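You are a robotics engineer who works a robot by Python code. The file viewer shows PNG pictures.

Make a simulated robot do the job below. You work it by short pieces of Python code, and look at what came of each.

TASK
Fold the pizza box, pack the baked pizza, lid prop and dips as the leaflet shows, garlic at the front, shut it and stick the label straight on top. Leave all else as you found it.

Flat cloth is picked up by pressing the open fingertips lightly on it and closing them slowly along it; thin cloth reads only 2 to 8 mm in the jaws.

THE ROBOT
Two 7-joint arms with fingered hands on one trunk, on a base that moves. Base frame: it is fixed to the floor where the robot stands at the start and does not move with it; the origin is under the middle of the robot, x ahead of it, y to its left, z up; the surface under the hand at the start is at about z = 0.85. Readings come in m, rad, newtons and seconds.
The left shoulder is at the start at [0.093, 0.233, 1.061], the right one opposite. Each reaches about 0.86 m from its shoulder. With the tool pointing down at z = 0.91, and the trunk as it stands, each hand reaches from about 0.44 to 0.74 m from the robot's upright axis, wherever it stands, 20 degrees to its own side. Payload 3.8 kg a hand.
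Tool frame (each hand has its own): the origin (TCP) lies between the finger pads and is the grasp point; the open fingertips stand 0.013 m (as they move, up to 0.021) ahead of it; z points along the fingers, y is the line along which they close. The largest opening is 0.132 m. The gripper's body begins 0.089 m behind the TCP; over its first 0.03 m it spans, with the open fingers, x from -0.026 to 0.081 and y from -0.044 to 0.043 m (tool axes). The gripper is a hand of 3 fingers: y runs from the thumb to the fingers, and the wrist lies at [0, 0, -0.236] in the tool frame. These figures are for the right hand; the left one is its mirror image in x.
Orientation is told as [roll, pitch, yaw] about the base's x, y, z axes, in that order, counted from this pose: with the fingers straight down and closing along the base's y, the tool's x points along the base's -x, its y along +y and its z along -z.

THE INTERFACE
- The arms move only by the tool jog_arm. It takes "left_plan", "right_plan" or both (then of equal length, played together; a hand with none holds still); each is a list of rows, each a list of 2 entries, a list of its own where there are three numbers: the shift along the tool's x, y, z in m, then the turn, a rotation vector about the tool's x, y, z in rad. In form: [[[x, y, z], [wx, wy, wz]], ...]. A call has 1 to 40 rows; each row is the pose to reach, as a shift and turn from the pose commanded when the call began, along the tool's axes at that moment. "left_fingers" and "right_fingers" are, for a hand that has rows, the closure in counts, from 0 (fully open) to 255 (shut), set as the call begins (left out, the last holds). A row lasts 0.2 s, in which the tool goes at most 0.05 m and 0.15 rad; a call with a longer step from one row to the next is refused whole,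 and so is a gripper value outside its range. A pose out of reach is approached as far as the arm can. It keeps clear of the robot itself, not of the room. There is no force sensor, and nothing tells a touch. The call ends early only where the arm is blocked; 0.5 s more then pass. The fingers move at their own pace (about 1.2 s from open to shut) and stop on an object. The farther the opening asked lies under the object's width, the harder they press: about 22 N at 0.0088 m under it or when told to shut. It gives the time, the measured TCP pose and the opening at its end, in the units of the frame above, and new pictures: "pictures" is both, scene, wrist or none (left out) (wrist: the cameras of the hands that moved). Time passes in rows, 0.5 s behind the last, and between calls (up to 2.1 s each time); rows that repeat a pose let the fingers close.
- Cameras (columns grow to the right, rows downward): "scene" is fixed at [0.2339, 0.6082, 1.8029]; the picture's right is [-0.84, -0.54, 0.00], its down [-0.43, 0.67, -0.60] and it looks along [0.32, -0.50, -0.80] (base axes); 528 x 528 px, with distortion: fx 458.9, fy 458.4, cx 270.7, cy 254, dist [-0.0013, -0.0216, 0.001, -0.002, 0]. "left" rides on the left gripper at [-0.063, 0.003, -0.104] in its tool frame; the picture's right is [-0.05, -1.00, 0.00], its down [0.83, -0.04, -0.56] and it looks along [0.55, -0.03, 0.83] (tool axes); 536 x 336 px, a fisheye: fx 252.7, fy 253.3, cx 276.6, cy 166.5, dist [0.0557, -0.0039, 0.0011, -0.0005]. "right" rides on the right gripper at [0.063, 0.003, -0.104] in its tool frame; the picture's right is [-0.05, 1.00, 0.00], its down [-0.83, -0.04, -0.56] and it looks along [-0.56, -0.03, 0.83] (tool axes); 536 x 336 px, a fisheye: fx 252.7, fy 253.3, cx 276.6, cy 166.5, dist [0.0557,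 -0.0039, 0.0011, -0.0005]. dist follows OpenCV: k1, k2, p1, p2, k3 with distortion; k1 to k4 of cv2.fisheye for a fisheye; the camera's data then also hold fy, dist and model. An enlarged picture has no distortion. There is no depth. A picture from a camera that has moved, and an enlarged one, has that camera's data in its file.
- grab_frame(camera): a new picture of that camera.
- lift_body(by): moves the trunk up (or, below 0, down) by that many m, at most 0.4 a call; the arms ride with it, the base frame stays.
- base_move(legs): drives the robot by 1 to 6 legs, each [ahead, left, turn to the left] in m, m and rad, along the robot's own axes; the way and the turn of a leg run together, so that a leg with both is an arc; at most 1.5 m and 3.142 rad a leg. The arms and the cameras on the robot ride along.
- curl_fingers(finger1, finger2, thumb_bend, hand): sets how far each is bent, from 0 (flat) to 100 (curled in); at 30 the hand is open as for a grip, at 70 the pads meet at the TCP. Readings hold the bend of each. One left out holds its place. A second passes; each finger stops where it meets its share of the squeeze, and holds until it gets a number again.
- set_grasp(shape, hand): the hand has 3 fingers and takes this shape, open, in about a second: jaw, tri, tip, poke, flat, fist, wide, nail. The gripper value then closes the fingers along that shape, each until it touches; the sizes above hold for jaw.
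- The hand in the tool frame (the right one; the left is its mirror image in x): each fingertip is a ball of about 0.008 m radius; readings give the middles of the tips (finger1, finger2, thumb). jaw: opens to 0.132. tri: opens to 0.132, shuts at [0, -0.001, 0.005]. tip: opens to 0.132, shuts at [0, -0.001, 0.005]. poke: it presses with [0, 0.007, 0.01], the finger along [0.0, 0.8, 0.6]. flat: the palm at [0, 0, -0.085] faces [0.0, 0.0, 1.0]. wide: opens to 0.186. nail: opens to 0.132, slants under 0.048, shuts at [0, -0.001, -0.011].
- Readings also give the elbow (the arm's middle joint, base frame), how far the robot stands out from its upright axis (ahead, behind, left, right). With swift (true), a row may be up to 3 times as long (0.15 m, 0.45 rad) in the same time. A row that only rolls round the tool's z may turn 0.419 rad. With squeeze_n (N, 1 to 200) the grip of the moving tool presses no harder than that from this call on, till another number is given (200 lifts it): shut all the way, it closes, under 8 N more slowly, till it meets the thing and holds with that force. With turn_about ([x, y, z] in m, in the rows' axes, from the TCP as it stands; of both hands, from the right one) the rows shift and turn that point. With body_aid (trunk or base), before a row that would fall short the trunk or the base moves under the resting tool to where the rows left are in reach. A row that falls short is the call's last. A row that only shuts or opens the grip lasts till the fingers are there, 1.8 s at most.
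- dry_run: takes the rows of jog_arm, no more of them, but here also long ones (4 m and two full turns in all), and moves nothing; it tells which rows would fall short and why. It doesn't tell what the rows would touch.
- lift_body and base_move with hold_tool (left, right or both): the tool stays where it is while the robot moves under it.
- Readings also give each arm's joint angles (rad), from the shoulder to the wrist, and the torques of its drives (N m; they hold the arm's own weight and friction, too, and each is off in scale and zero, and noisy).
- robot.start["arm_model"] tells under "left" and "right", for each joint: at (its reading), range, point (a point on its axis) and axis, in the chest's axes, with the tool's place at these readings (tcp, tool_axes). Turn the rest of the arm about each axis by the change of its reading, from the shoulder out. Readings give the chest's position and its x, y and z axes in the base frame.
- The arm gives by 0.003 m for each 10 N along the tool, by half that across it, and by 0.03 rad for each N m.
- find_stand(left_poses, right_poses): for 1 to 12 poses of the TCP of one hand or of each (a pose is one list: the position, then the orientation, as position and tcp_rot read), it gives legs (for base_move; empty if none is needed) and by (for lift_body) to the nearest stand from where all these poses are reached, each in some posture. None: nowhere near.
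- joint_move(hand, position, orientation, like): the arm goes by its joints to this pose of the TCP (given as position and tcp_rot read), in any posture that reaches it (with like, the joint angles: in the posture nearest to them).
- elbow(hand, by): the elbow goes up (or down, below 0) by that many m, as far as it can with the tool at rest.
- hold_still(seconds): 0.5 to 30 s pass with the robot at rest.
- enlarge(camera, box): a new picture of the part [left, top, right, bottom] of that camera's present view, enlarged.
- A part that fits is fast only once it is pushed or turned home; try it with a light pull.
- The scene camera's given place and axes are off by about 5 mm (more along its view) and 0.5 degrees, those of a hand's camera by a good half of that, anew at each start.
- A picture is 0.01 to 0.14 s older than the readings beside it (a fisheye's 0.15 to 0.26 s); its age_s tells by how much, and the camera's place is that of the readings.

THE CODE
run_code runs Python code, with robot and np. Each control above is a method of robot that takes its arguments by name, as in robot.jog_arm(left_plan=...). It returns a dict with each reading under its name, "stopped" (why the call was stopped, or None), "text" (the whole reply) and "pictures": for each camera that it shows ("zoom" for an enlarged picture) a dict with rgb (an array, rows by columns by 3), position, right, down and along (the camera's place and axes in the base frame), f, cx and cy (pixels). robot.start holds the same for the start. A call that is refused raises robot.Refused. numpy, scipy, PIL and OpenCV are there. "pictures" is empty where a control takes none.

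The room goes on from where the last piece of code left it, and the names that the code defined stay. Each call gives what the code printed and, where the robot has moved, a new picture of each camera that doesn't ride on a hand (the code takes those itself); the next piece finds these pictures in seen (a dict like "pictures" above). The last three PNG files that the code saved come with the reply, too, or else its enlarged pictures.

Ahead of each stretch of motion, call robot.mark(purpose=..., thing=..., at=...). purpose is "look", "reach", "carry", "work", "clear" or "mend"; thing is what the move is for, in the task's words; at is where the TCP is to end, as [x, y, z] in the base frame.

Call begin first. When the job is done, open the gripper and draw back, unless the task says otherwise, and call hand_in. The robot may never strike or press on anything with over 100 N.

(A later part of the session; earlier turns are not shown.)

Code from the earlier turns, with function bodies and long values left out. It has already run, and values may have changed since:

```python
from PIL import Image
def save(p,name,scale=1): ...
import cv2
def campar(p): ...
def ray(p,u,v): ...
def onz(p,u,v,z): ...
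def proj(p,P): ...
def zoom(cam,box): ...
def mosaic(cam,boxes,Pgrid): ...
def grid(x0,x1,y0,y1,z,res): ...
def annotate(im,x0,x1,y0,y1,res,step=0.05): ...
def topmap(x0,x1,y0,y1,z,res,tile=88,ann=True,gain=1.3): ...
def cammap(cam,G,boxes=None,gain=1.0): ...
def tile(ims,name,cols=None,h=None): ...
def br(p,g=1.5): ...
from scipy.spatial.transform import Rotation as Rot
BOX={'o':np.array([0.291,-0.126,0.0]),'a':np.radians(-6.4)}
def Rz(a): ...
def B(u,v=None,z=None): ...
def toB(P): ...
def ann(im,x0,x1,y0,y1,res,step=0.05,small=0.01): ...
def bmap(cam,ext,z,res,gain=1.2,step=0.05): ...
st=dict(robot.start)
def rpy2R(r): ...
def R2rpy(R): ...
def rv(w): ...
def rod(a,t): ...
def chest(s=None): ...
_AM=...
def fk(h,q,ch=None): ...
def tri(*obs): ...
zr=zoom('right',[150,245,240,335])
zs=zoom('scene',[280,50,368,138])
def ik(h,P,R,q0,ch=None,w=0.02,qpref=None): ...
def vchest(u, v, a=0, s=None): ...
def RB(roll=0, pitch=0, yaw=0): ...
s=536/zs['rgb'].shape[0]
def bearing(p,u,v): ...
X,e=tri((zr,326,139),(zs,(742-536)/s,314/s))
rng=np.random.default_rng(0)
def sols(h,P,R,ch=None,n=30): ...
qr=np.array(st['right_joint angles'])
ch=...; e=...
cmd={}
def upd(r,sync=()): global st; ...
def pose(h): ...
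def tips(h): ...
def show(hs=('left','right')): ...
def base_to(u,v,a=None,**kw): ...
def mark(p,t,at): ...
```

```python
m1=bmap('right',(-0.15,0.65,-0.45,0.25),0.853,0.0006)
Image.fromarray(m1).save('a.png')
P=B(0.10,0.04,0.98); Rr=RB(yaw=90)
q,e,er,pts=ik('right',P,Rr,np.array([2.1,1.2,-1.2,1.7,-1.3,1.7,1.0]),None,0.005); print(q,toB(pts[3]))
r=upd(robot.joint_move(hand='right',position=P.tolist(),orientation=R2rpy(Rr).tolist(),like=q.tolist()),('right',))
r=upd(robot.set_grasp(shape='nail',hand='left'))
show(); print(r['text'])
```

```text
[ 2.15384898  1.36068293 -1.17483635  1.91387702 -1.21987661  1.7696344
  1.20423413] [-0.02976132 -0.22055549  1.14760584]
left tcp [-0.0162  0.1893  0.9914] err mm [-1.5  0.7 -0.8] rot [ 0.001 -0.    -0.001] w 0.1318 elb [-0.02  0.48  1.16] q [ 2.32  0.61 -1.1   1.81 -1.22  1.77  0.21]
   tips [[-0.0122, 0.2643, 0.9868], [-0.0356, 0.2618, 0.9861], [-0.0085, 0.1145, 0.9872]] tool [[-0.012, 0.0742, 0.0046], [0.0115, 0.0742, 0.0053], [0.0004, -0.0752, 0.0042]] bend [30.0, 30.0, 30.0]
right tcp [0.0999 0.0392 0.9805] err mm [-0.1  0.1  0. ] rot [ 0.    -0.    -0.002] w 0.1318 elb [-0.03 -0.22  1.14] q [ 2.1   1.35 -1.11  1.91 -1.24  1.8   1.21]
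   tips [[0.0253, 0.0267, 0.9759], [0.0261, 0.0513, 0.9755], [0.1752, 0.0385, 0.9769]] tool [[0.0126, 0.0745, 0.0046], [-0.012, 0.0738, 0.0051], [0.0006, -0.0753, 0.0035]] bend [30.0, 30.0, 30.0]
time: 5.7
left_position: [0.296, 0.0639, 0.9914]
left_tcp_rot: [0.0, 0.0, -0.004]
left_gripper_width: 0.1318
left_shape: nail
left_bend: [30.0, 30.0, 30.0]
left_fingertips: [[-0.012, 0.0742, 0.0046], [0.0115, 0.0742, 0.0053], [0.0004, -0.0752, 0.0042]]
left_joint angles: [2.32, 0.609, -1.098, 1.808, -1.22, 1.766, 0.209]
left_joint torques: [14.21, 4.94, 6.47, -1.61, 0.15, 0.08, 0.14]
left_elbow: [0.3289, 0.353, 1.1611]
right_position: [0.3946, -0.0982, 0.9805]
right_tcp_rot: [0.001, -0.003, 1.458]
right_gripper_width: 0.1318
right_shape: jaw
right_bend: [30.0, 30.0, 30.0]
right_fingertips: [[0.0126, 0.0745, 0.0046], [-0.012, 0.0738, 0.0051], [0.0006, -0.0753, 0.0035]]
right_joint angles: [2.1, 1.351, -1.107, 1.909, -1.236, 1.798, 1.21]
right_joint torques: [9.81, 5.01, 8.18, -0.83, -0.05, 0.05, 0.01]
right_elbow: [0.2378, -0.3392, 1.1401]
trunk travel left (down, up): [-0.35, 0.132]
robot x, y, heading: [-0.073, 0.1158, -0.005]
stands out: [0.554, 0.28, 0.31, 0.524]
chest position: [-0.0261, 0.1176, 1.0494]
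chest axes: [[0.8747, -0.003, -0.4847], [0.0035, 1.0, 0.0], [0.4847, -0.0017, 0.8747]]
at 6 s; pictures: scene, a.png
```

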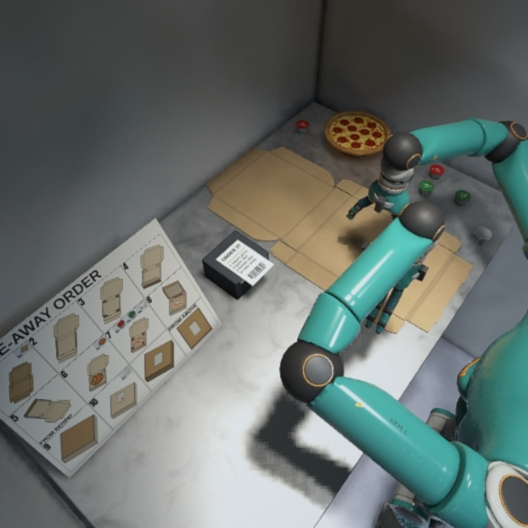

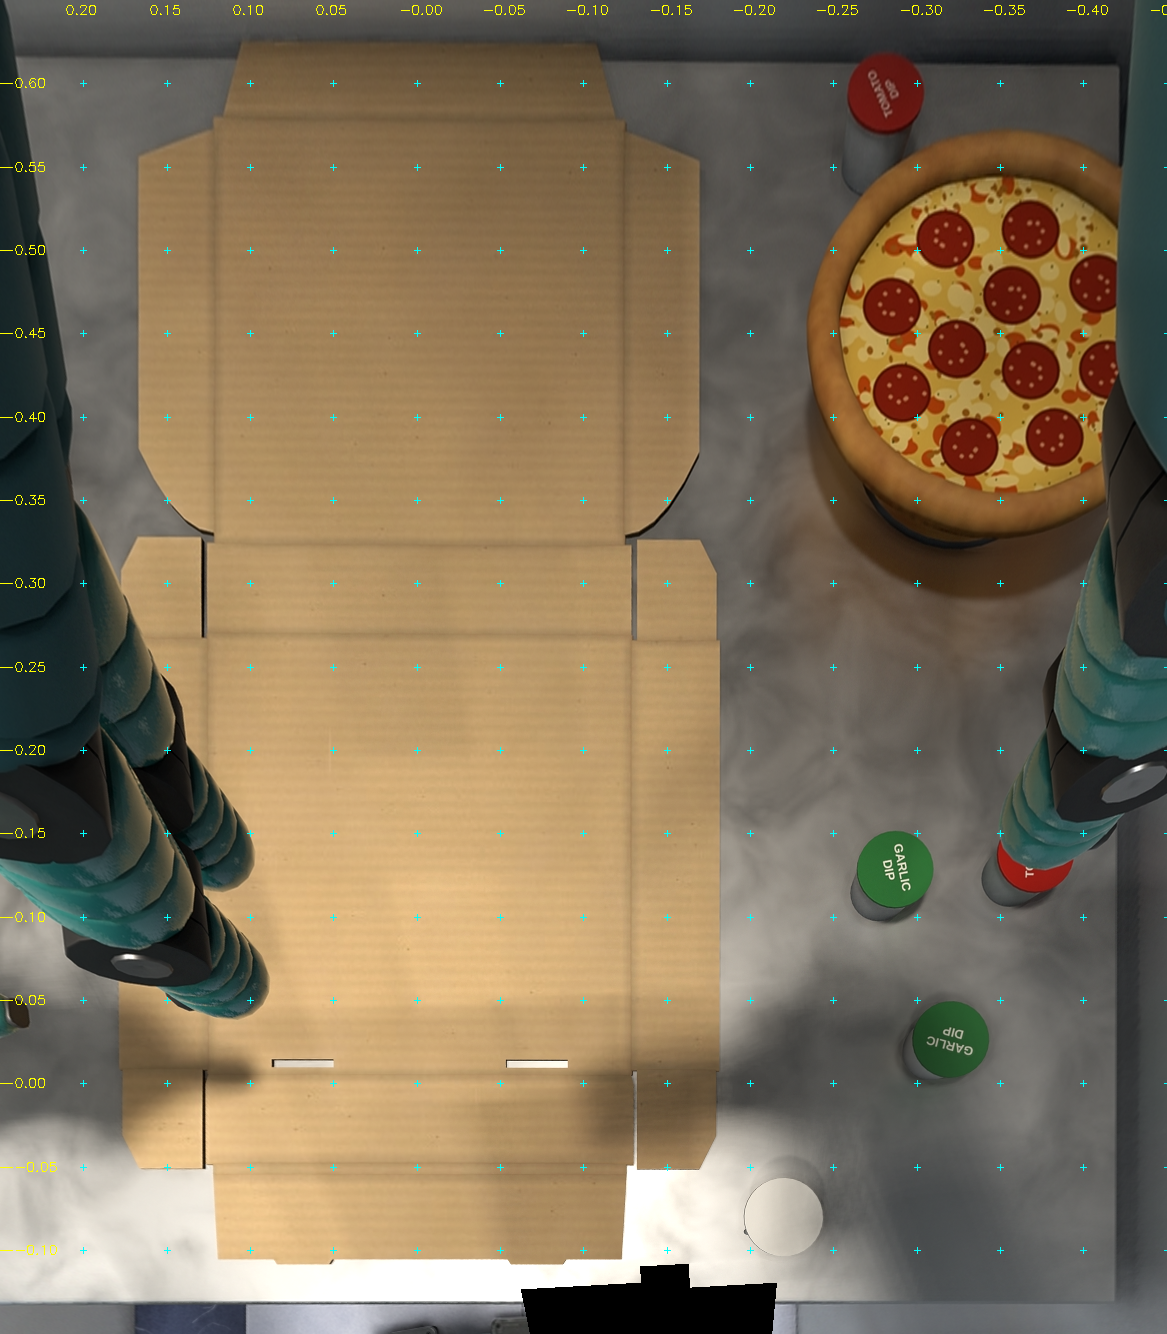

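```python
from scipy.spatial.transform import Slerp
def rot_angle(Ra,Rb): return np.linalg.norm(Rot.from_matrix(Ra.T@Rb).as_rotvec())
def interp(a,b,t):
    return a[0]+(b[0]-a[0])*t, a[1]@rv(Rot.from_matrix(a[1].T@b[1]).as_rotvec()*t)
def plan(paths,step=0.035,rstep=0.125,ease=True,smooth=0):
    # paths: {hand:[(P,R),...]} with equally many waypoints; returns per-hand list of poses, one a row
    hs=list(paths); W={h:[cmd[h]]+list(paths[h]) for h in hs}; n=len(W[hs[0]])
    assert all(len(W[h])==n for h in hs)
    steps=np.broadcast_to(step,(n-1,))
    def cost(a,b,s):
        w=Rot.from_matrix(a[1].T@b[1]).as_rotvec(); return max(np.linalg.norm(b[0]-a[0])/s,np.linalg.norm(w)/rstep)
    seg=np.array([max(cost(W[h][i],W[h][i+1],steps[i]) for h in hs) for i in range(n-1)])+1e-9
    T=np.concatenate([[0],np.cumsum(seg)]); tot=T[-1]
    if ease and tot>2.5:
        N=int(np.ceil(tot+1)); w=np.ones(N); w[0]=w[-1]=0.5
    else: N=max(1,int(np.ceil(tot-1e-6))); w=np.ones(N)
    ts=np.cumsum(w)/w.sum()*tot
    def at(h,t):
        t=min(max(t,0),tot); i=min(np.searchsorted(T,t,side='right')-1,n-2); return interp(W[h][i],W[h][i+1],(t-T[i])/seg[i])
    out={}
    for h in hs:
        o=[]
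        for t in ts:
            P,R=at(h,t)
            if smooth:
                s=min(smooth,t,tot-t); P=np.mean([at(h,t+k*s)[0] for k in(-1,-.5,0,.5,1)],0)
            o.append((P,R))
        out[h]=o
    return out
def rows_of(h,poses):
    P0,Rc=cmd[h]
    return [[(Rc.T@(P-P0)).tolist(),Rot.from_matrix(Rc.T@R).as_rotvec().tolist()] for P,R in poses]
def run(pl,lf=None,rf=None,hold=0,**kw):
    N=len(next(iter(pl.values())))
    pl={h:list(v)+[v[-1]]*hold for h,v in pl.items()}; N+=hold
    k=0
    while k<N:
        m=min(40,N-k); a=dict(kw)
        for h,v in pl.items(): a[h+'_plan']=rows_of(h,v[k:k+m])
        if k==0:
            if lf is not None: a['left_fingers']=int(round(lf))
            if rf is not None: a['right_fingers']=int(round(rf))
        r=upd(robot.jog_arm(**a))
        for h,v in pl.items(): cmd[h]=v[k+m-1]
        if r.get('stopped'):
            print(r['text'][:600]); break
        k+=m
    return r
def go(left=None,right=None,step=0.035,rstep=0.125,ease=True,smooth=0,**kw):
    paths={h:p for h,p in(('left',left),('right',right)) if p is not None}
    return run(plan(paths,step,rstep,ease,smooth),**kw)
def predict(left=None,right=None,step=0.035,rstep=0.125,every=2,dry=True):
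    paths={h:p for h,p in(('left',left),('right',right)) if p is not None}
    pl=plan(paths,step,rstep)
    for h,v in pl.items():
        q=np.array(st[h+'_joint angles']); mv=9;me=0;mr=0; mm=9
        for i,(P,R) in enumerate(v):
            if i%every and i<len(v)-1: continue
            q,e,er,pts=ik(h,P,R,q,None,0.01); mv=min(mv,toB(pts[3])[1],toB(pts[5])[1]); me=max(me,e); mr=max(mr,er)
            m=_AM[h]['rng']; mm=min(mm,np.min(np.minimum(q-m[:,0],m[:,1]-q)))
        print(h,len(v),'rows; min v',round(mv,3),'err',round(me,4),round(mr,3),'margin',round(mm,2),'end q',q.round(2),'elb',toB(pts[3]).round(2))
    if dry:
        a={h+'_plan':rows_of(h,v[max(0,len(v)-1)%(1+len(v)//41)::1+len(v)//41]) for h,v in pl.items()}
        print(robot.dry_run(**a)['text'])
mark('reach','pizza box',B(0.10,0.04,0.98))
r=base_to(-0.36,0.12,0.0,hold_tool='both')
show()
```

```text
base [-0.359  0.117  0.   ] 0.005
left tcp [-0.0177  0.1857  0.9921] err mm [0. 0. 0.] rot [0. 0. 0.] w 0.1318 elb [0.02 0.48 1.15] q [ 2.22  0.97 -0.99  2.17 -1.11  1.78  0.32]
   tips [[-0.0137, 0.2607, 0.9874], [-0.037, 0.2582, 0.9866], [-0.0101, 0.1109, 0.988]] tool [[-0.012, 0.0742, 0.0046], [0.0115, 0.0742, 0.0053], [0.0004, -0.0752, 0.0042]] bend [30.0, 30.0, 30.0]
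right tcp [0.1007 0.0382 0.9806] err mm [0. 0. 0.] rot [0. 0. 0.] w 0.1318 elb [ 0.02 -0.24  1.15] q [ 2.2   0.99 -1.14  1.83 -1.25  1.78  1.39]
   tips [[0.0261, 0.0258, 0.9763], [0.0269, 0.0504, 0.9756], [0.176, 0.0373, 0.9769]] tool [[0.0126, 0.0745, 0.0046], [-0.012, 0.0738, 0.0051], [0.0006, -0.0753, 0.0035]] bend [30.0, 30.0, 30.0]
at 8 s; pictures: scene
```

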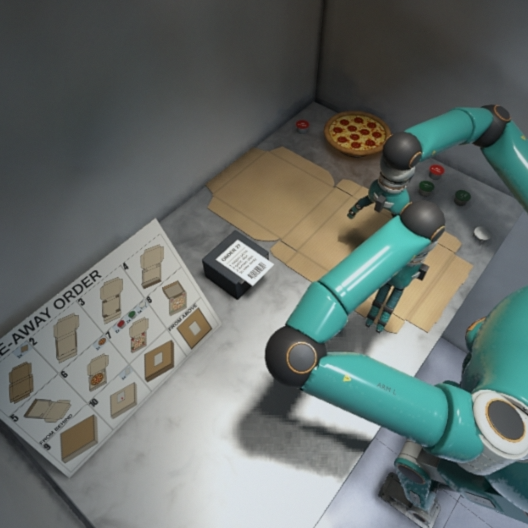

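```python
Lp=[(B(0.13,0.18,0.89),RB(roll=-15))]; Rp=[(B(0.13,0.01,0.876),RB(yaw=90))]
predict(left=Lp,right=Rp)
mark('reach','pizza box left side wall',Lp[-1][0])
r=go(left=Lp,right=Rp,lf=178,step=0.03,hold=1)
show()
def pics(name='a.png',cams=('left','right'),g=1.2):
    global PIC
    PIC={c:robot.grab_frame(camera=c)['pictures'][c] for c in cams}
    tile([br(PIC[c],g) for c in cams],name,cols=1 if len(cams)>1 else None,h=672)
pics()
```

```text
left 7 rows; min v 0.191 err 0.0 0.0 margin 0.25 end q [ 1.87  1.02 -1.04  1.86 -1.43  1.5  -0.3 ] elb [0.02 0.51 1.06]
right 7 rows; min v -0.267 err 0.0 0.0 margin 0.24 end q [ 2.    1.03 -1.23  1.86 -1.44  1.62  1.28] elb [ 0.02 -0.27  1.09]
every row is in reach
left fingertips at the last pose, as now bent (base frame): [[0.462, 0.107, 0.866], [0.438, 0.109, 0.866], [0.434, -0.035, 0.905]]
right fingertips at the last pose, as now bent (base frame): [[0.346, -0.135, 0.87], [0.349, -0.111, 0.87], [0.496, -0.139, 0.871]]
left tcp [0.1323 0.1811 0.8881] err mm [ 2.3  1.1 -1.9] rot [0.006 0.001 0.005] w 0.0442 elb [0.02 0.51 1.06] q [ 1.85  1.01 -1.    1.86 -1.44  1.52 -0.3 ]
   tips [[0.1443, 0.2098, 0.8936], [0.12, 0.2088, 0.893], [0.1326, 0.1509, 0.9027]] tool [[-0.0121, 0.0263, -0.0126], [0.0122, 0.0256, -0.0117], [-0.0001, -0.0329, -0.0065]] bend [64.0, 64.0, 46.0]
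right tcp [0.1304 0.0103 0.8742] err mm [ 0.4  0.3 -1.8] rot [-0.    -0.003 -0.003] w 0.1318 elb [ 0.02 -0.27  1.09] q [ 1.99  1.03 -1.22  1.87 -1.45  1.63  1.29]
   tips [[0.0558, -0.0021, 0.8694], [0.0566, 0.0225, 0.8689], [0.2057, 0.0095, 0.8709]] tool [[0.0126, 0.0745, 0.0046], [-0.012, 0.0738, 0.0051], [0.0006, -0.0753, 0.0035]] bend [30.0, 30.0, 30.0]
at 10 s; pictures: scene, a.png
```

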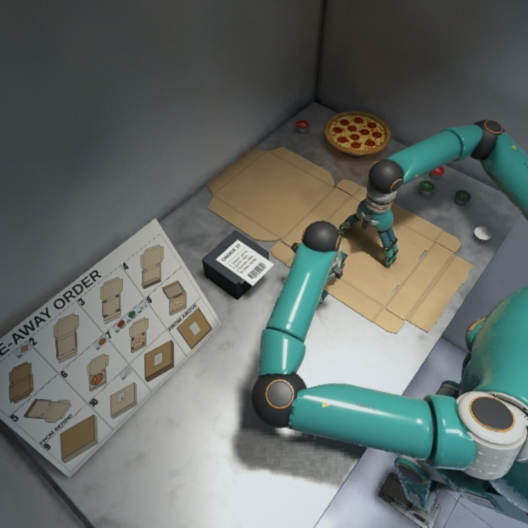

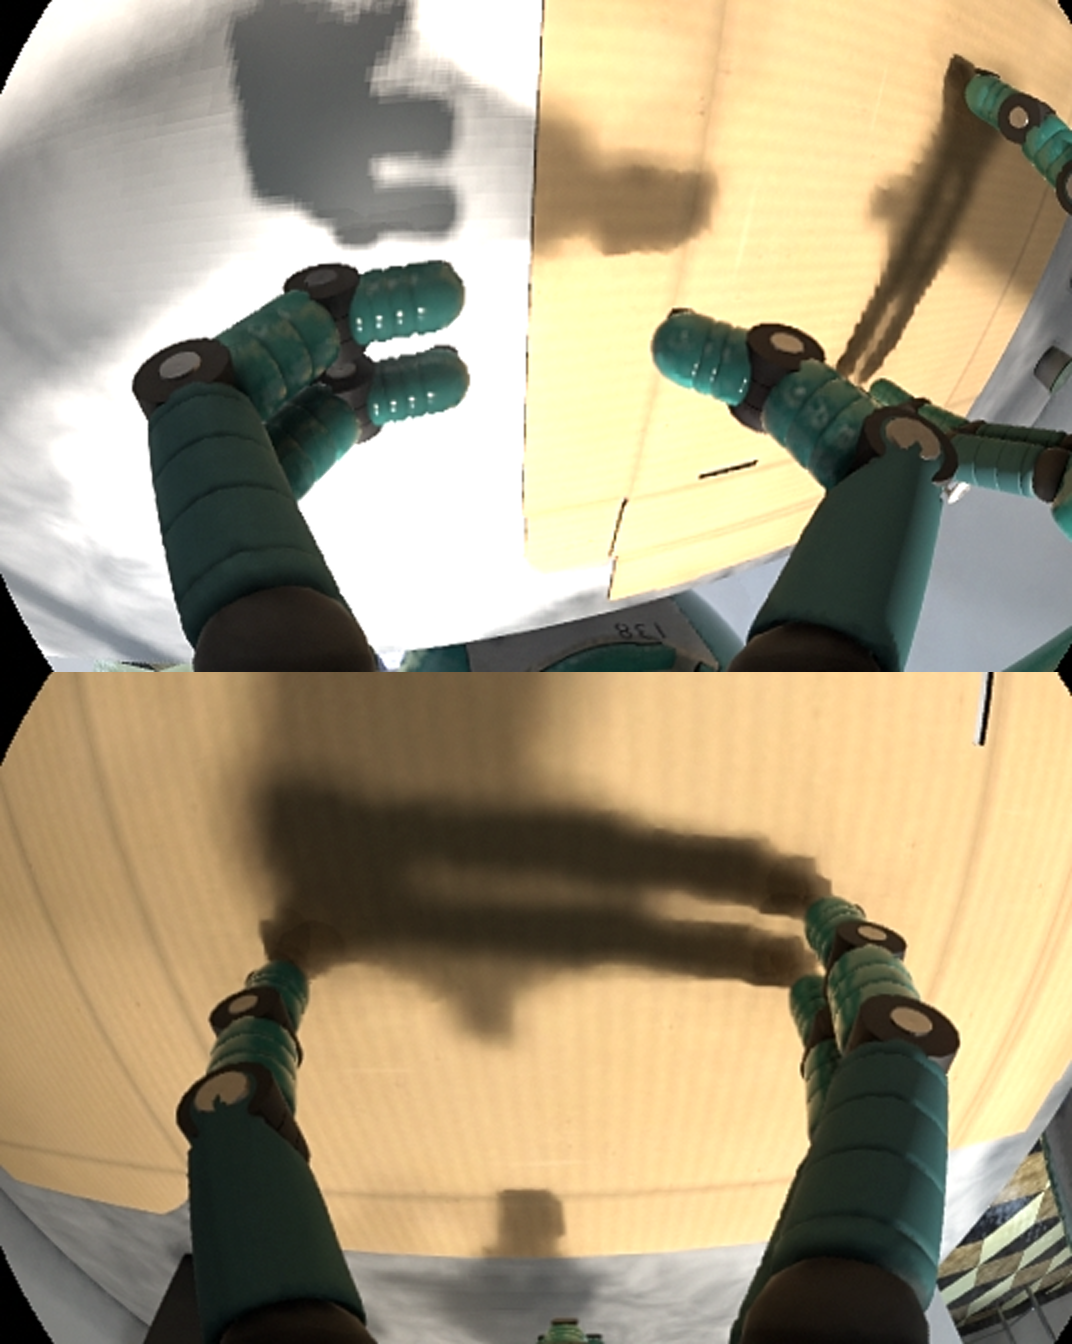

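```python
def toolray(h,p,u,v,xpl):
    P,R=pose(h); o=R.T@(p['position']-P); d=R.T@ray(p,u,v)[0]; return o+d*(xpl-o[0])/d[0]
p=PIC['left']
for nm,(u,v),x in (('f dist joint',(319,276),-0.020),('f mid joint',(180,365),-0.022),('f tip',(440,290),-0.012),('t dist',(787,341),-0.008),('t mid',(908,433),-0.010),('t tip',(682,343),0)):
    print(nm,toolray('left',p,u/2,v/2,x).round(4))
p=PIC['right']
for nm,(u,v),x in (('f dist joint',(871,934-672),0.020),('f mid joint',(910,1020-672),0.022),('t dist',(244,1005-672),0.008),('t mid',(220,1090-672),0.010)):
    print(nm,toolray('right',p,u/2,v/2,x).round(4))
P,R=pose('left'); print(proj(PIC['left'],P+np.array(st['left_fingertips'])@R.T)*2)
tile([br(zoom('left',[130,110,250,230]),1.3),br(zoom('left',[310,130,430,250]),1.3),br(zoom('right',[240,276,330,336]),1.3)],'a.png')
Image.fromarray(np.hstack([bmap('left',(-0.1,0.3,0.0,0.25),0.853,0.0005),bmap('right',(-0.1,0.3,-0.1,0.25),0.853,0.0005)])).save('b.png')
```

```text
f dist joint [-0.02    0.046  -0.0235]
f mid joint [-0.022   0.0564 -0.0554]
f tip [-0.012   0.0242 -0.0135]
t dist [-0.008  -0.0503 -0.0215]
t mid [-0.01   -0.0626 -0.0524]
t tip [ 0.     -0.0299 -0.0121]
f dist joint [ 0.02    0.0653 -0.0214]
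f mid joint [ 0.022   0.053  -0.0532]
t dist [ 0.008  -0.0707 -0.0189]
t mid [ 0.01   -0.058  -0.0493]
[[431.04971121 287.34631039]
 [443.1441411  374.89907956]
 [689.06848734 329.82071044]]
at 10 s; pictures: a.png, b.png
```

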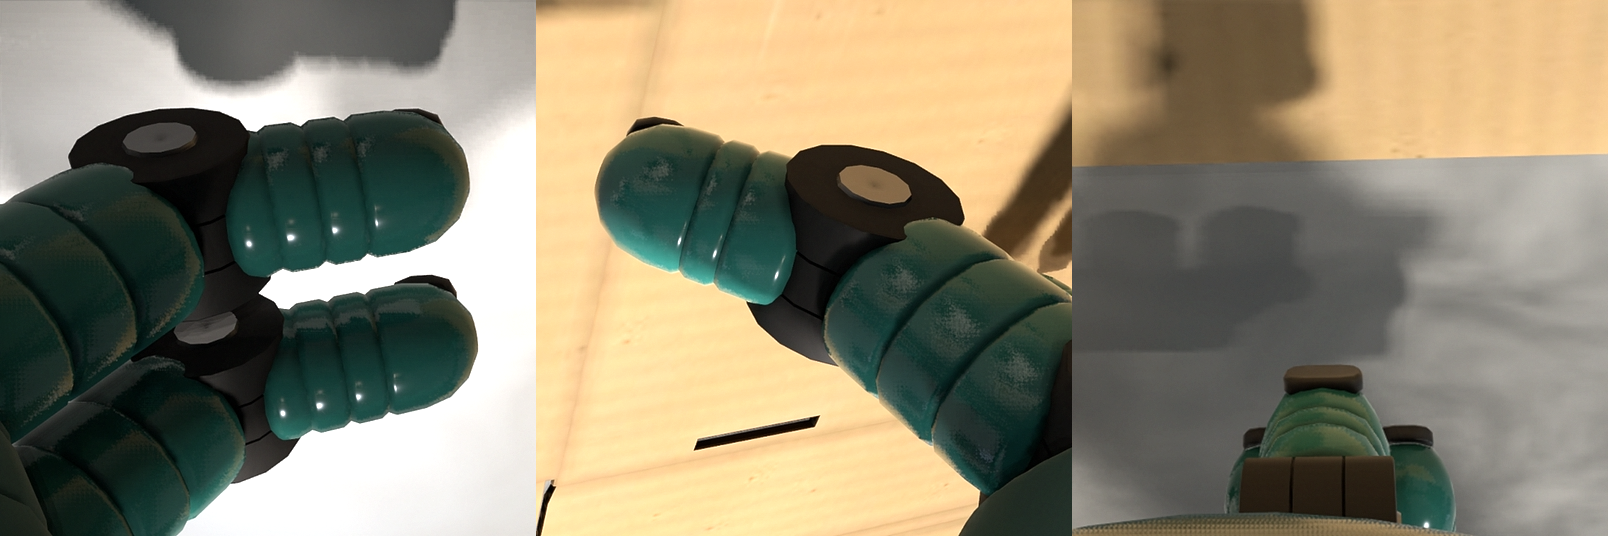

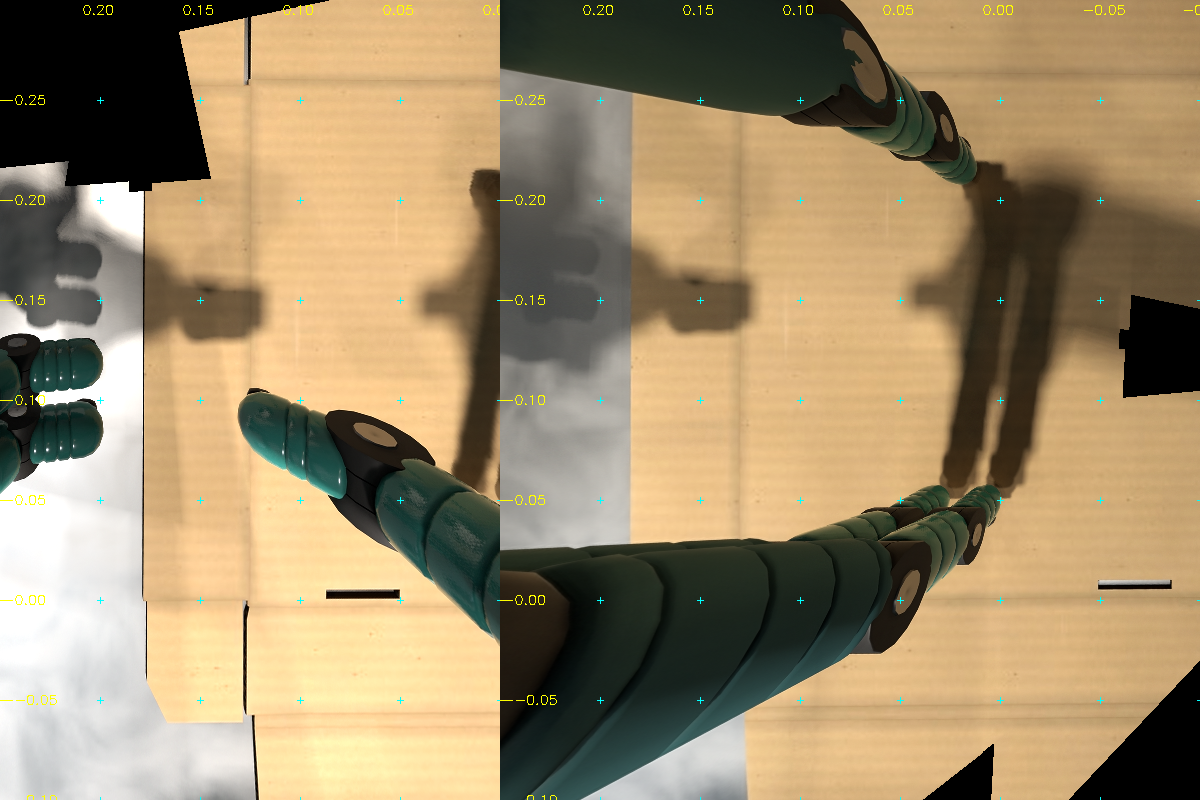

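```python
zs_=[zoom('left',[190,118,246,174]),zoom('left',[190,155,246,211]),zoom('left',[315,140,371,196]),zoom('left',[470,20,526,76]),zoom('right',[250,290,310,336]),zoom('scene',[320,175,408,263])]
ims=[br(z,1.8).copy() for z in zs_]
for z,im in zip(zs_,ims):
    for h in('left','right'):
        for t in B(tips(h)):
            if (t-z['position'])@z['along']>0:
                uv=proj(z,t)[0]; rad=z['f']*0.008/np.linalg.norm(t-z['position'])
                if np.all(np.abs(uv)<3000): cv2.circle(im,tuple(int(x) for x in uv),int(rad),(255,0,0),1); cv2.circle(im,tuple(int(x) for x in uv),2,(255,0,0),-1)
tile(ims,'a.png',3,h=536)
```

```text
at 10 s; pictures: a.png
```

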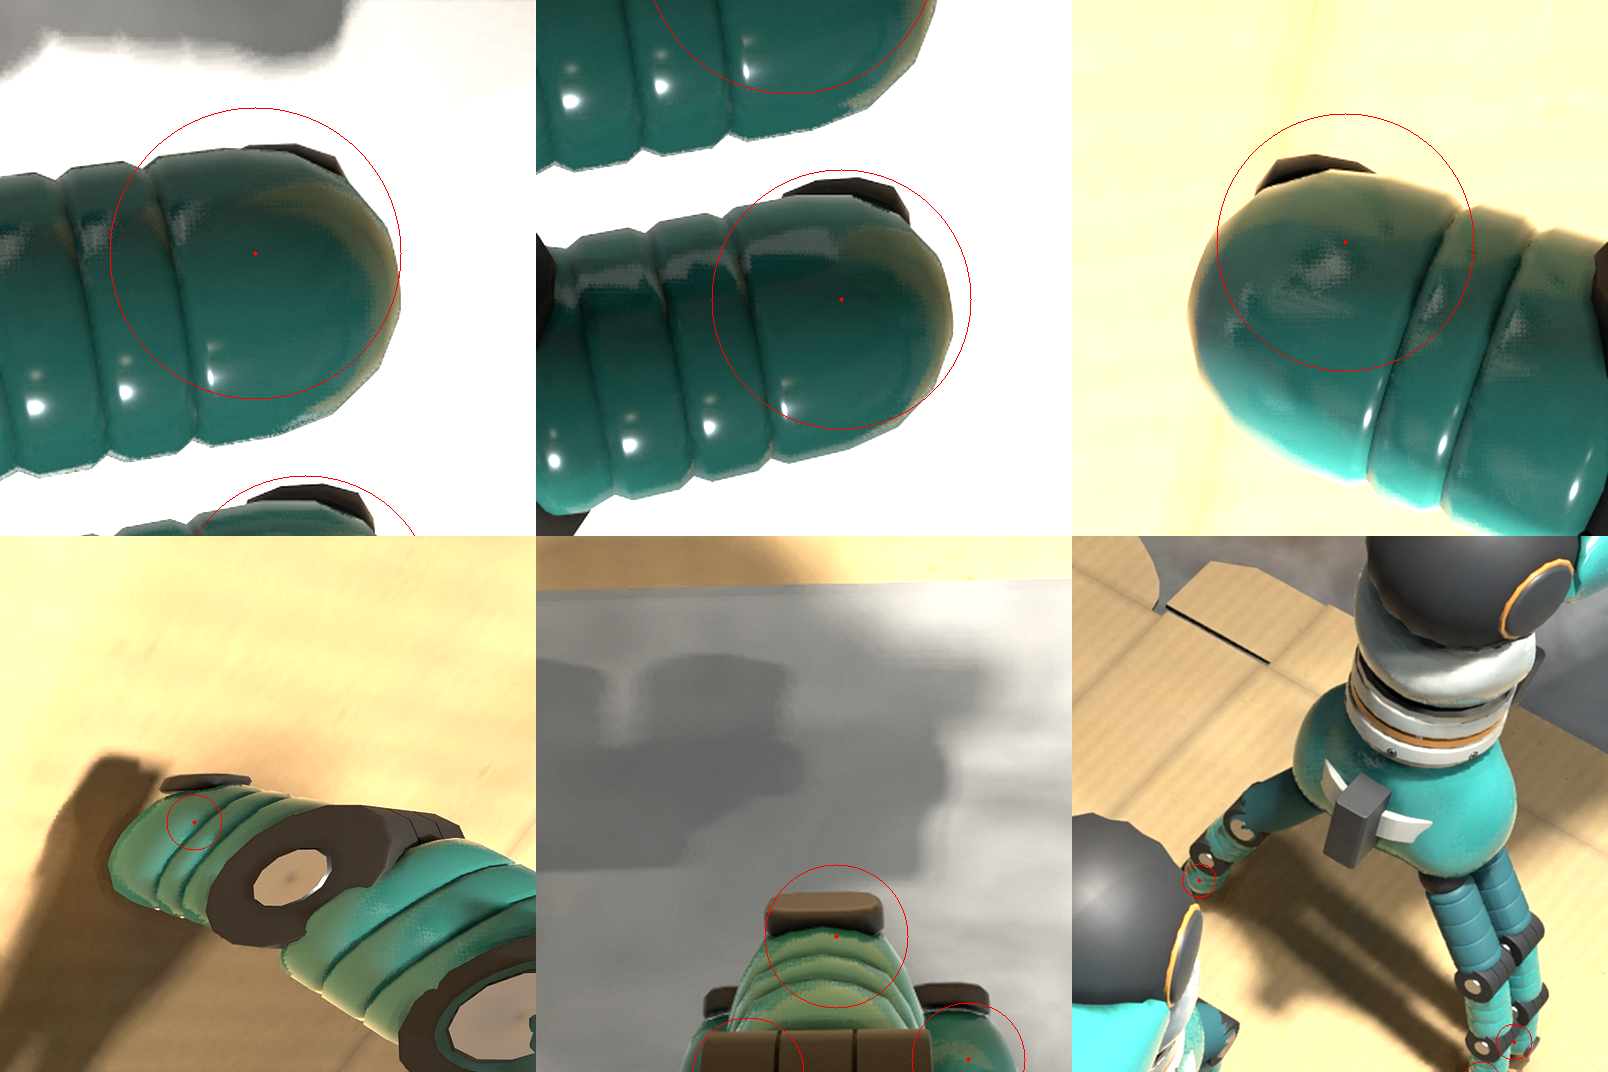

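```python
def tq(h): return np.array(st[h+'_joint torques'])
print(tq('left'),tq('right'))
mark('reach','pizza box bottom',B(0.13,0.01,0.866))
r=go(left=[(B(0.128,0.165,0.868),RB(roll=-12))],right=[(B(0.13,0.01,0.8675),RB(yaw=90))],lf=150,step=0.008)
show(); print(tq('left'),tq('right'))
pics()
```

```text
[15.48  6.08  7.34  0.31  0.14 -0.22  0.15] [12.11  5.65  8.81  0.03 -0.05  0.11  0.03]
left tcp [0.1311 0.1661 0.8682] err mm [3.1 1.1 0.2] rot [ 0.    -0.001  0.003] w 0.0534 elb [0.03 0.49 1.05] q [ 1.88  0.95 -1.09  1.84 -1.48  1.52 -0.25]
   tips [[0.1424, 0.2016, 0.8671], [0.1201, 0.2019, 0.8673], [0.1309, 0.1321, 0.8835]] tool [[-0.0114, 0.0349, -0.0063], [0.0109, 0.0352, -0.0066], [0.0003, -0.0365, -0.0079]] bend [56.0, 56.0, 42.0]
right tcp [0.1299 0.0087 0.8666] err mm [-0.1 -1.3 -0.9] rot [-0.    -0.003 -0.003] w 0.1318 elb [ 0.02 -0.27  1.09] q [ 2.    1.04 -1.24  1.87 -1.46  1.61  1.29]
   tips [[0.0554, -0.0036, 0.8618], [0.0562, 0.021, 0.8613], [0.2052, 0.0079, 0.8633]] tool [[0.0126, 0.0745, 0.0046], [-0.012, 0.0738, 0.0051], [0.0006, -0.0753, 0.0035]] bend [30.0, 30.0, 30.0]
[14.78  5.49  7.53  0.2   0.19 -0.15  0.15] [ 1.181e+01  5.600e+00  8.870e+00 -1.600e-01 -8.000e-02  6.000e-02
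  1.000e-02]
at 12 s; pictures: scene, a.png
```

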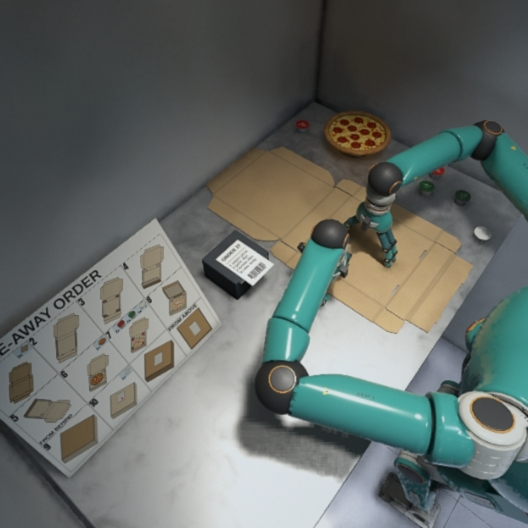

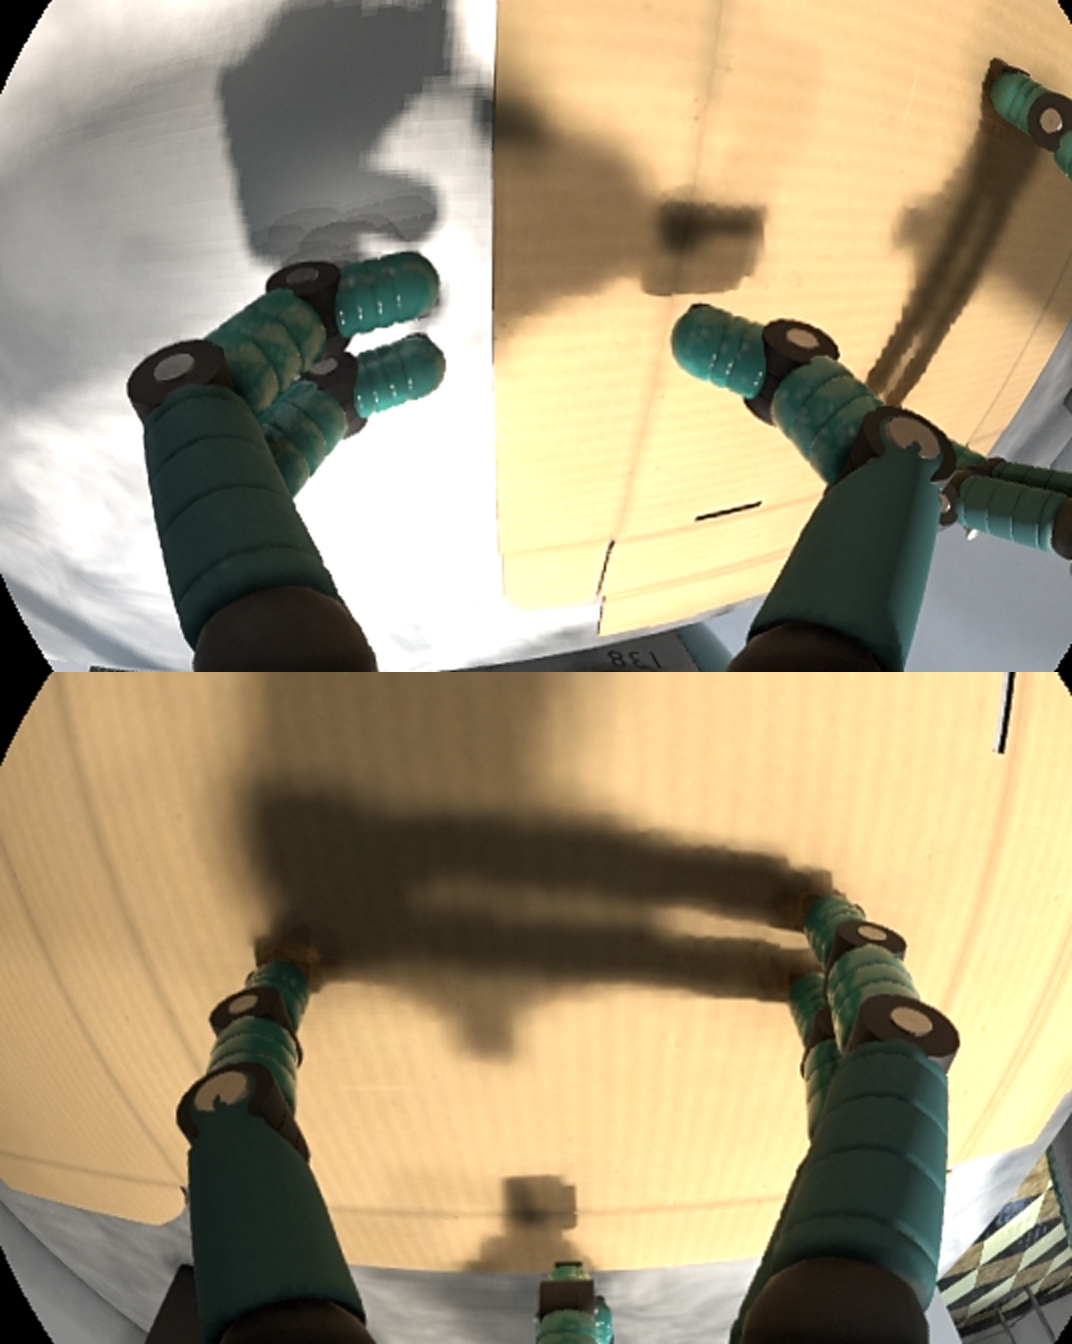

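```python
def jac(h):
    p,R,pts,ax=fk(h,st[h+'_joint angles']); return np.vstack([np.cross(ax,p-pts).T,ax.T])
def force(h,t0):
    J=jac(h)[:3]; W=np.array([1,1,1,1,3,3,3.]); F=-np.linalg.lstsq((J.T*W[:,None]),(tq(h)-t0)*W,rcond=None)[0]; return (F@Rz(BOX['a'])).round(1)
def sh(h,d,R=None): return (cmd[h][0]+Rz(BOX['a'])@np.array(d,float),cmd[h][1] if R is None else R)
T0={h:tq(h) for h in cmd}
r=go(left=[sh('left',[0,-0.004,-0.006])],right=[sh('right',[0,0,-0.0025])],step=0.004)
show(); print(tq('left'),tq('right'),force('left',T0['left']),force('right',T0['right']))
```

```text
left tcp [0.1303 0.1592 0.862 ] err mm [ 2.3 -1.8  0. ] rot [ 0.    -0.001  0.003] w 0.0534 elb [0.03 0.49 1.05] q [ 1.88  0.93 -1.09  1.84 -1.5   1.51 -0.25]
   tips [[0.1416, 0.1947, 0.8609], [0.1193, 0.195, 0.8611], [0.13, 0.1251, 0.8773]] tool [[-0.0114, 0.0349, -0.0063], [0.0109, 0.0352, -0.0066], [0.0003, -0.0365, -0.0079]] bend [56.0, 56.0, 42.0]
right tcp [0.1297 0.0102 0.8663] err mm [-0.3  0.2  1.3] rot [-0.    -0.001 -0.003] w 0.1318 elb [ 0.02 -0.27  1.09] q [ 1.99  1.03 -1.24  1.87 -1.46  1.6   1.29]
   tips [[0.0551, -0.0022, 0.8616], [0.0559, 0.0224, 0.8611], [0.205, 0.0094, 0.8629]] tool [[0.0126, 0.0745, 0.0046], [-0.012, 0.0738, 0.0051], [0.0006, -0.0753, 0.0035]] bend [30.0, 30.0, 30.0]
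[15.63  4.93  7.28 -0.12  0.11 -0.14  0.18] [ 1.13e+01  4.79e+00  7.95e+00 -2.80e-01  1.00e-02  1.20e-01 -2.00e-02] [-0.3  0.2 -0.4] [ 0.4 -0.2  1.9]
at 13 s; pictures: scene
```

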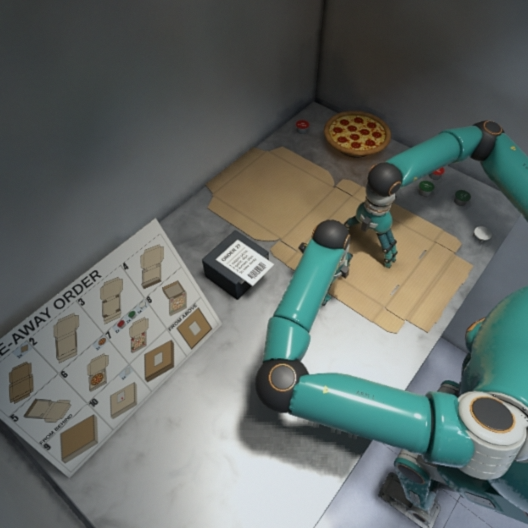

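```python
r=go(left=[sh('left',[0,-0.002,-0.0035])],right=[sh('right',[0,0,-0.002])],step=0.004)
show(); print(tq('left'),tq('right'),force('left',T0['left']),force('right',T0['right']))
pics(cams=('left',))
```

```text
left tcp [0.1309 0.1593 0.8581] err mm [ 2.9  0.3 -0.4] rot [ 0.    -0.001  0.003] w 0.0535 elb [0.03 0.49 1.05] q [ 1.87  0.92 -1.1   1.83 -1.51  1.5  -0.24]
   tips [[0.1422, 0.1948, 0.857], [0.1199, 0.1951, 0.8572], [0.1306, 0.1252, 0.8734]] tool [[-0.0114, 0.0349, -0.0063], [0.0109, 0.0352, -0.0066], [0.0003, -0.0365, -0.0079]] bend [56.0, 56.0, 42.0]
right tcp [0.1303 0.0097 0.8644] err mm [ 0.3 -0.3  1.4] rot [-0.    -0.001 -0.003] w 0.1318 elb [ 0.02 -0.27  1.09] q [ 1.99  1.03 -1.24  1.87 -1.46  1.6   1.29]
   tips [[0.0558, -0.0027, 0.8597], [0.0566, 0.0219, 0.8592], [0.2056, 0.0089, 0.861]] tool [[0.0126, 0.0745, 0.0046], [-0.012, 0.0738, 0.0051], [0.0006, -0.0753, 0.0035]] bend [30.0, 30.0, 30.0]
[14.62  4.24  6.81 -0.13  0.17 -0.19  0.16] [ 9.79  3.89  6.53  0.04  0.1  -0.25  0.01] [-0.1  1.1  1.8] [ 0.3 -1.6  6.5]
at 13 s; pictures: scene, a.png
```

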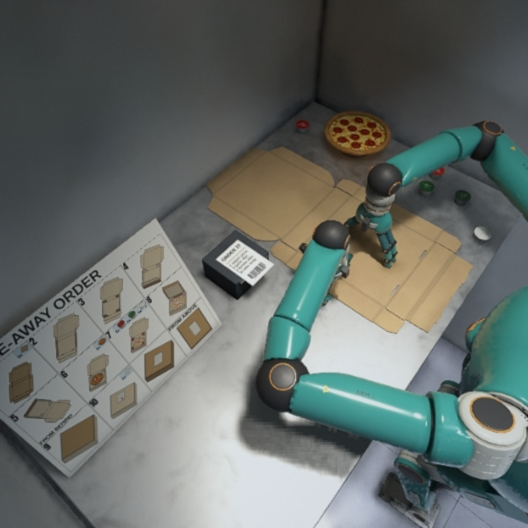

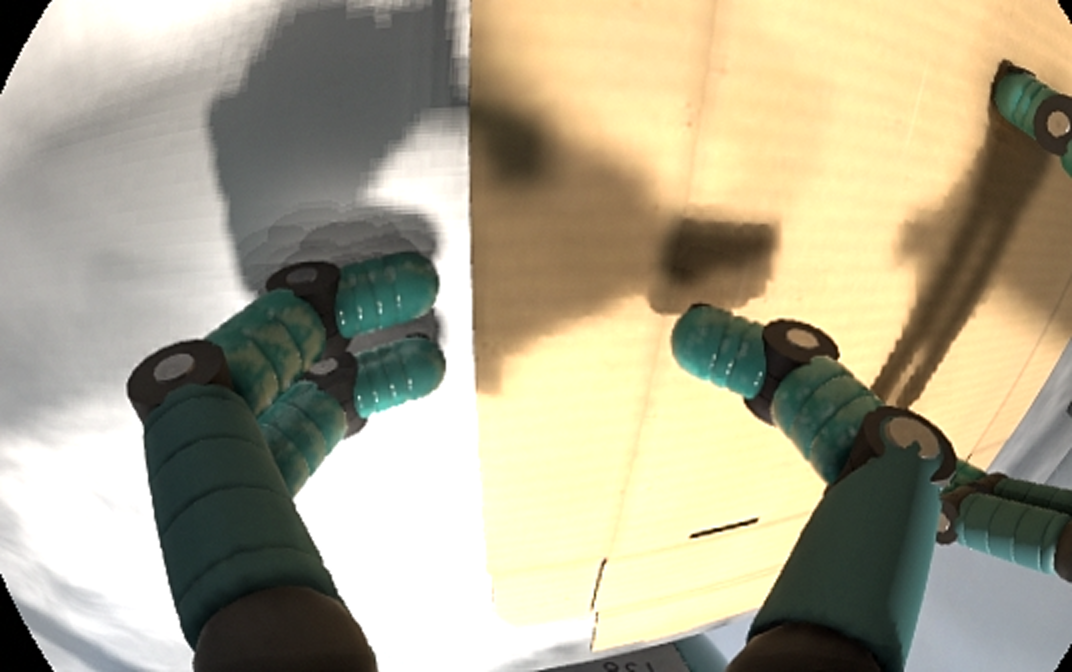

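```python
mark('work','pizza box left side wall',sh('left',[0,-0.02,0])[0])
r=go(left=[sh('left',[0,-0.004,-0.0007]),sh('left',[0,-0.019,-0.0007])],step=0.004,ease=False)
show(); print(tq('left'),tq('right'),force('left',T0['left']),force('right',T0['right']))
pics()
```

```text
left tcp [0.1313 0.1424 0.8605] err mm [3.3 2.4 2.7] rot [ 0.006 -0.001  0.003] w 0.0552 elb [0.03 0.47 1.05] q [ 1.9   0.88 -1.11  1.8  -1.52  1.51 -0.22]
   tips [[0.1435, 0.181, 0.859], [0.1193, 0.1809, 0.8576], [0.1326, 0.1087, 0.8754]] tool [[-0.0123, 0.038, -0.0063], [0.0119, 0.0383, -0.0049], [-0.0012, -0.036, -0.0078]] bend [54.0, 54.0, 42.0]
right tcp [0.13   0.0097 0.8643] err mm [ 0.  -0.3  1.3] rot [-0.001  0.001 -0.002] w 0.1319 elb [ 0.02 -0.27  1.08] q [ 1.99  1.03 -1.24  1.87 -1.46  1.61  1.29]
   tips [[0.0552, -0.0024, 0.8599], [0.0563, 0.0218, 0.8593], [0.2052, 0.0099, 0.86]] tool [[0.0122, 0.0748, 0.0045], [-0.012, 0.0738, 0.0051], [-0.0004, -0.0752, 0.0042]] bend [30.0, 30.0, 30.0]
[13.56  1.6   6.52  1.02  0.3  -1.64  0.12] [10.29  4.49  6.96  0.35  0.07 -0.69  0.07] [-0.6  8.   6.2] [-0.3 -2.7  5.7]
at 15 s; pictures: scene, a.png
```

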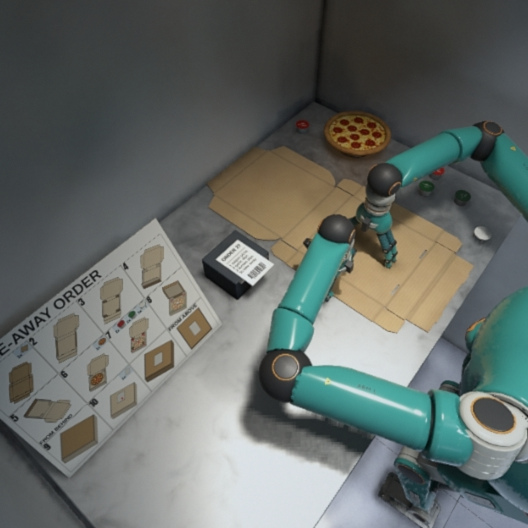

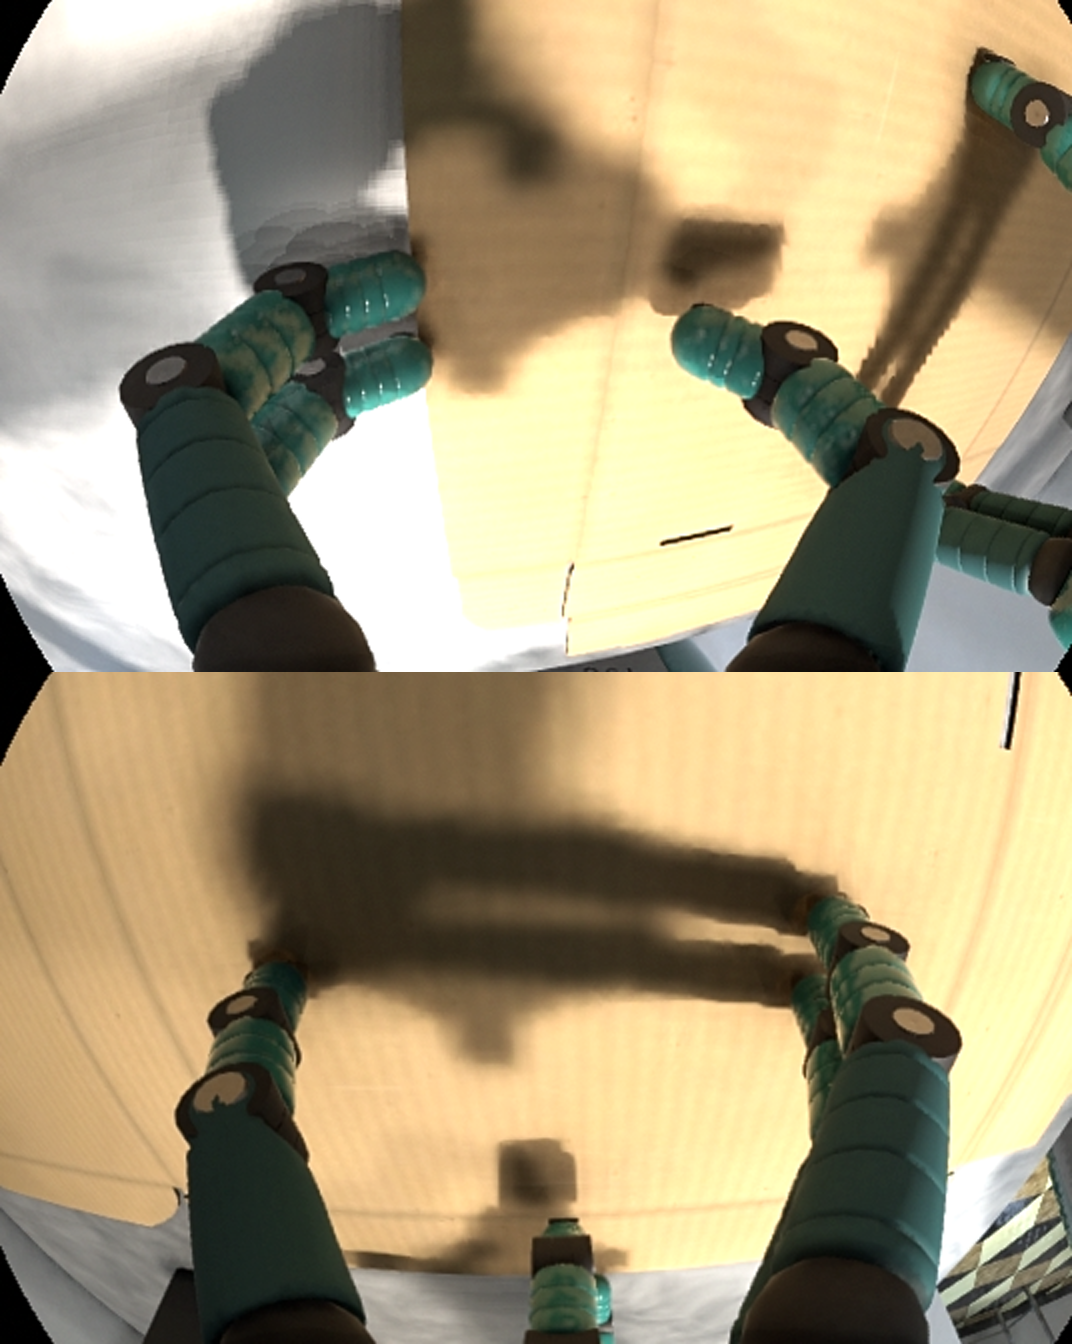

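```python
r=go(left=[sh('left',[0,0,0.005]),sh('left',[0,-0.001,0.012])],step=0.003,ease=False)
show(); print(tq('left'),tq('right'),force('left',T0['left']),force('right',T0['right']))
pics()
```

```text
left tcp [0.13   0.1373 0.8701] err mm [ 2.  -1.7  0.3] rot [ 0.    -0.     0.003] w 0.0527 elb [0.04 0.46 1.05] q [ 1.91  0.87 -1.09  1.8  -1.5   1.52 -0.22]
   tips [[0.1422, 0.1718, 0.8705], [0.1174, 0.1729, 0.8695], [0.1298, 0.1041, 0.885]] tool [[-0.0123, 0.0336, -0.0075], [0.0125, 0.0349, -0.0068], [0.0003, -0.0356, -0.0077]] bend [57.0, 56.0, 42.0]
right tcp [0.1298 0.0095 0.8643] err mm [-0.2 -0.5  1.3] rot [ 0.001  0.003 -0.002] w 0.1313 elb [ 0.02 -0.27  1.08] q [ 1.99  1.03 -1.24  1.87 -1.46  1.61  1.29]
   tips [[0.0558, -0.0023, 0.8597], [0.0561, 0.0217, 0.8594], [0.205, 0.0094, 0.8602]] tool [[0.012, 0.074, 0.0048], [-0.012, 0.0738, 0.0051], [0.0, -0.0752, 0.0039]] bend [30.0, 30.0, 31.0]
[15.64  5.45  7.71  0.43  0.2  -0.07  0.15] [10.33  4.75  6.74  0.03 -0.31 -0.53  0.1 ] [ 0.3 -0.4 -1.5] [-1.6 -1.9  6. ]
at 16 s; pictures: scene, a.png
```

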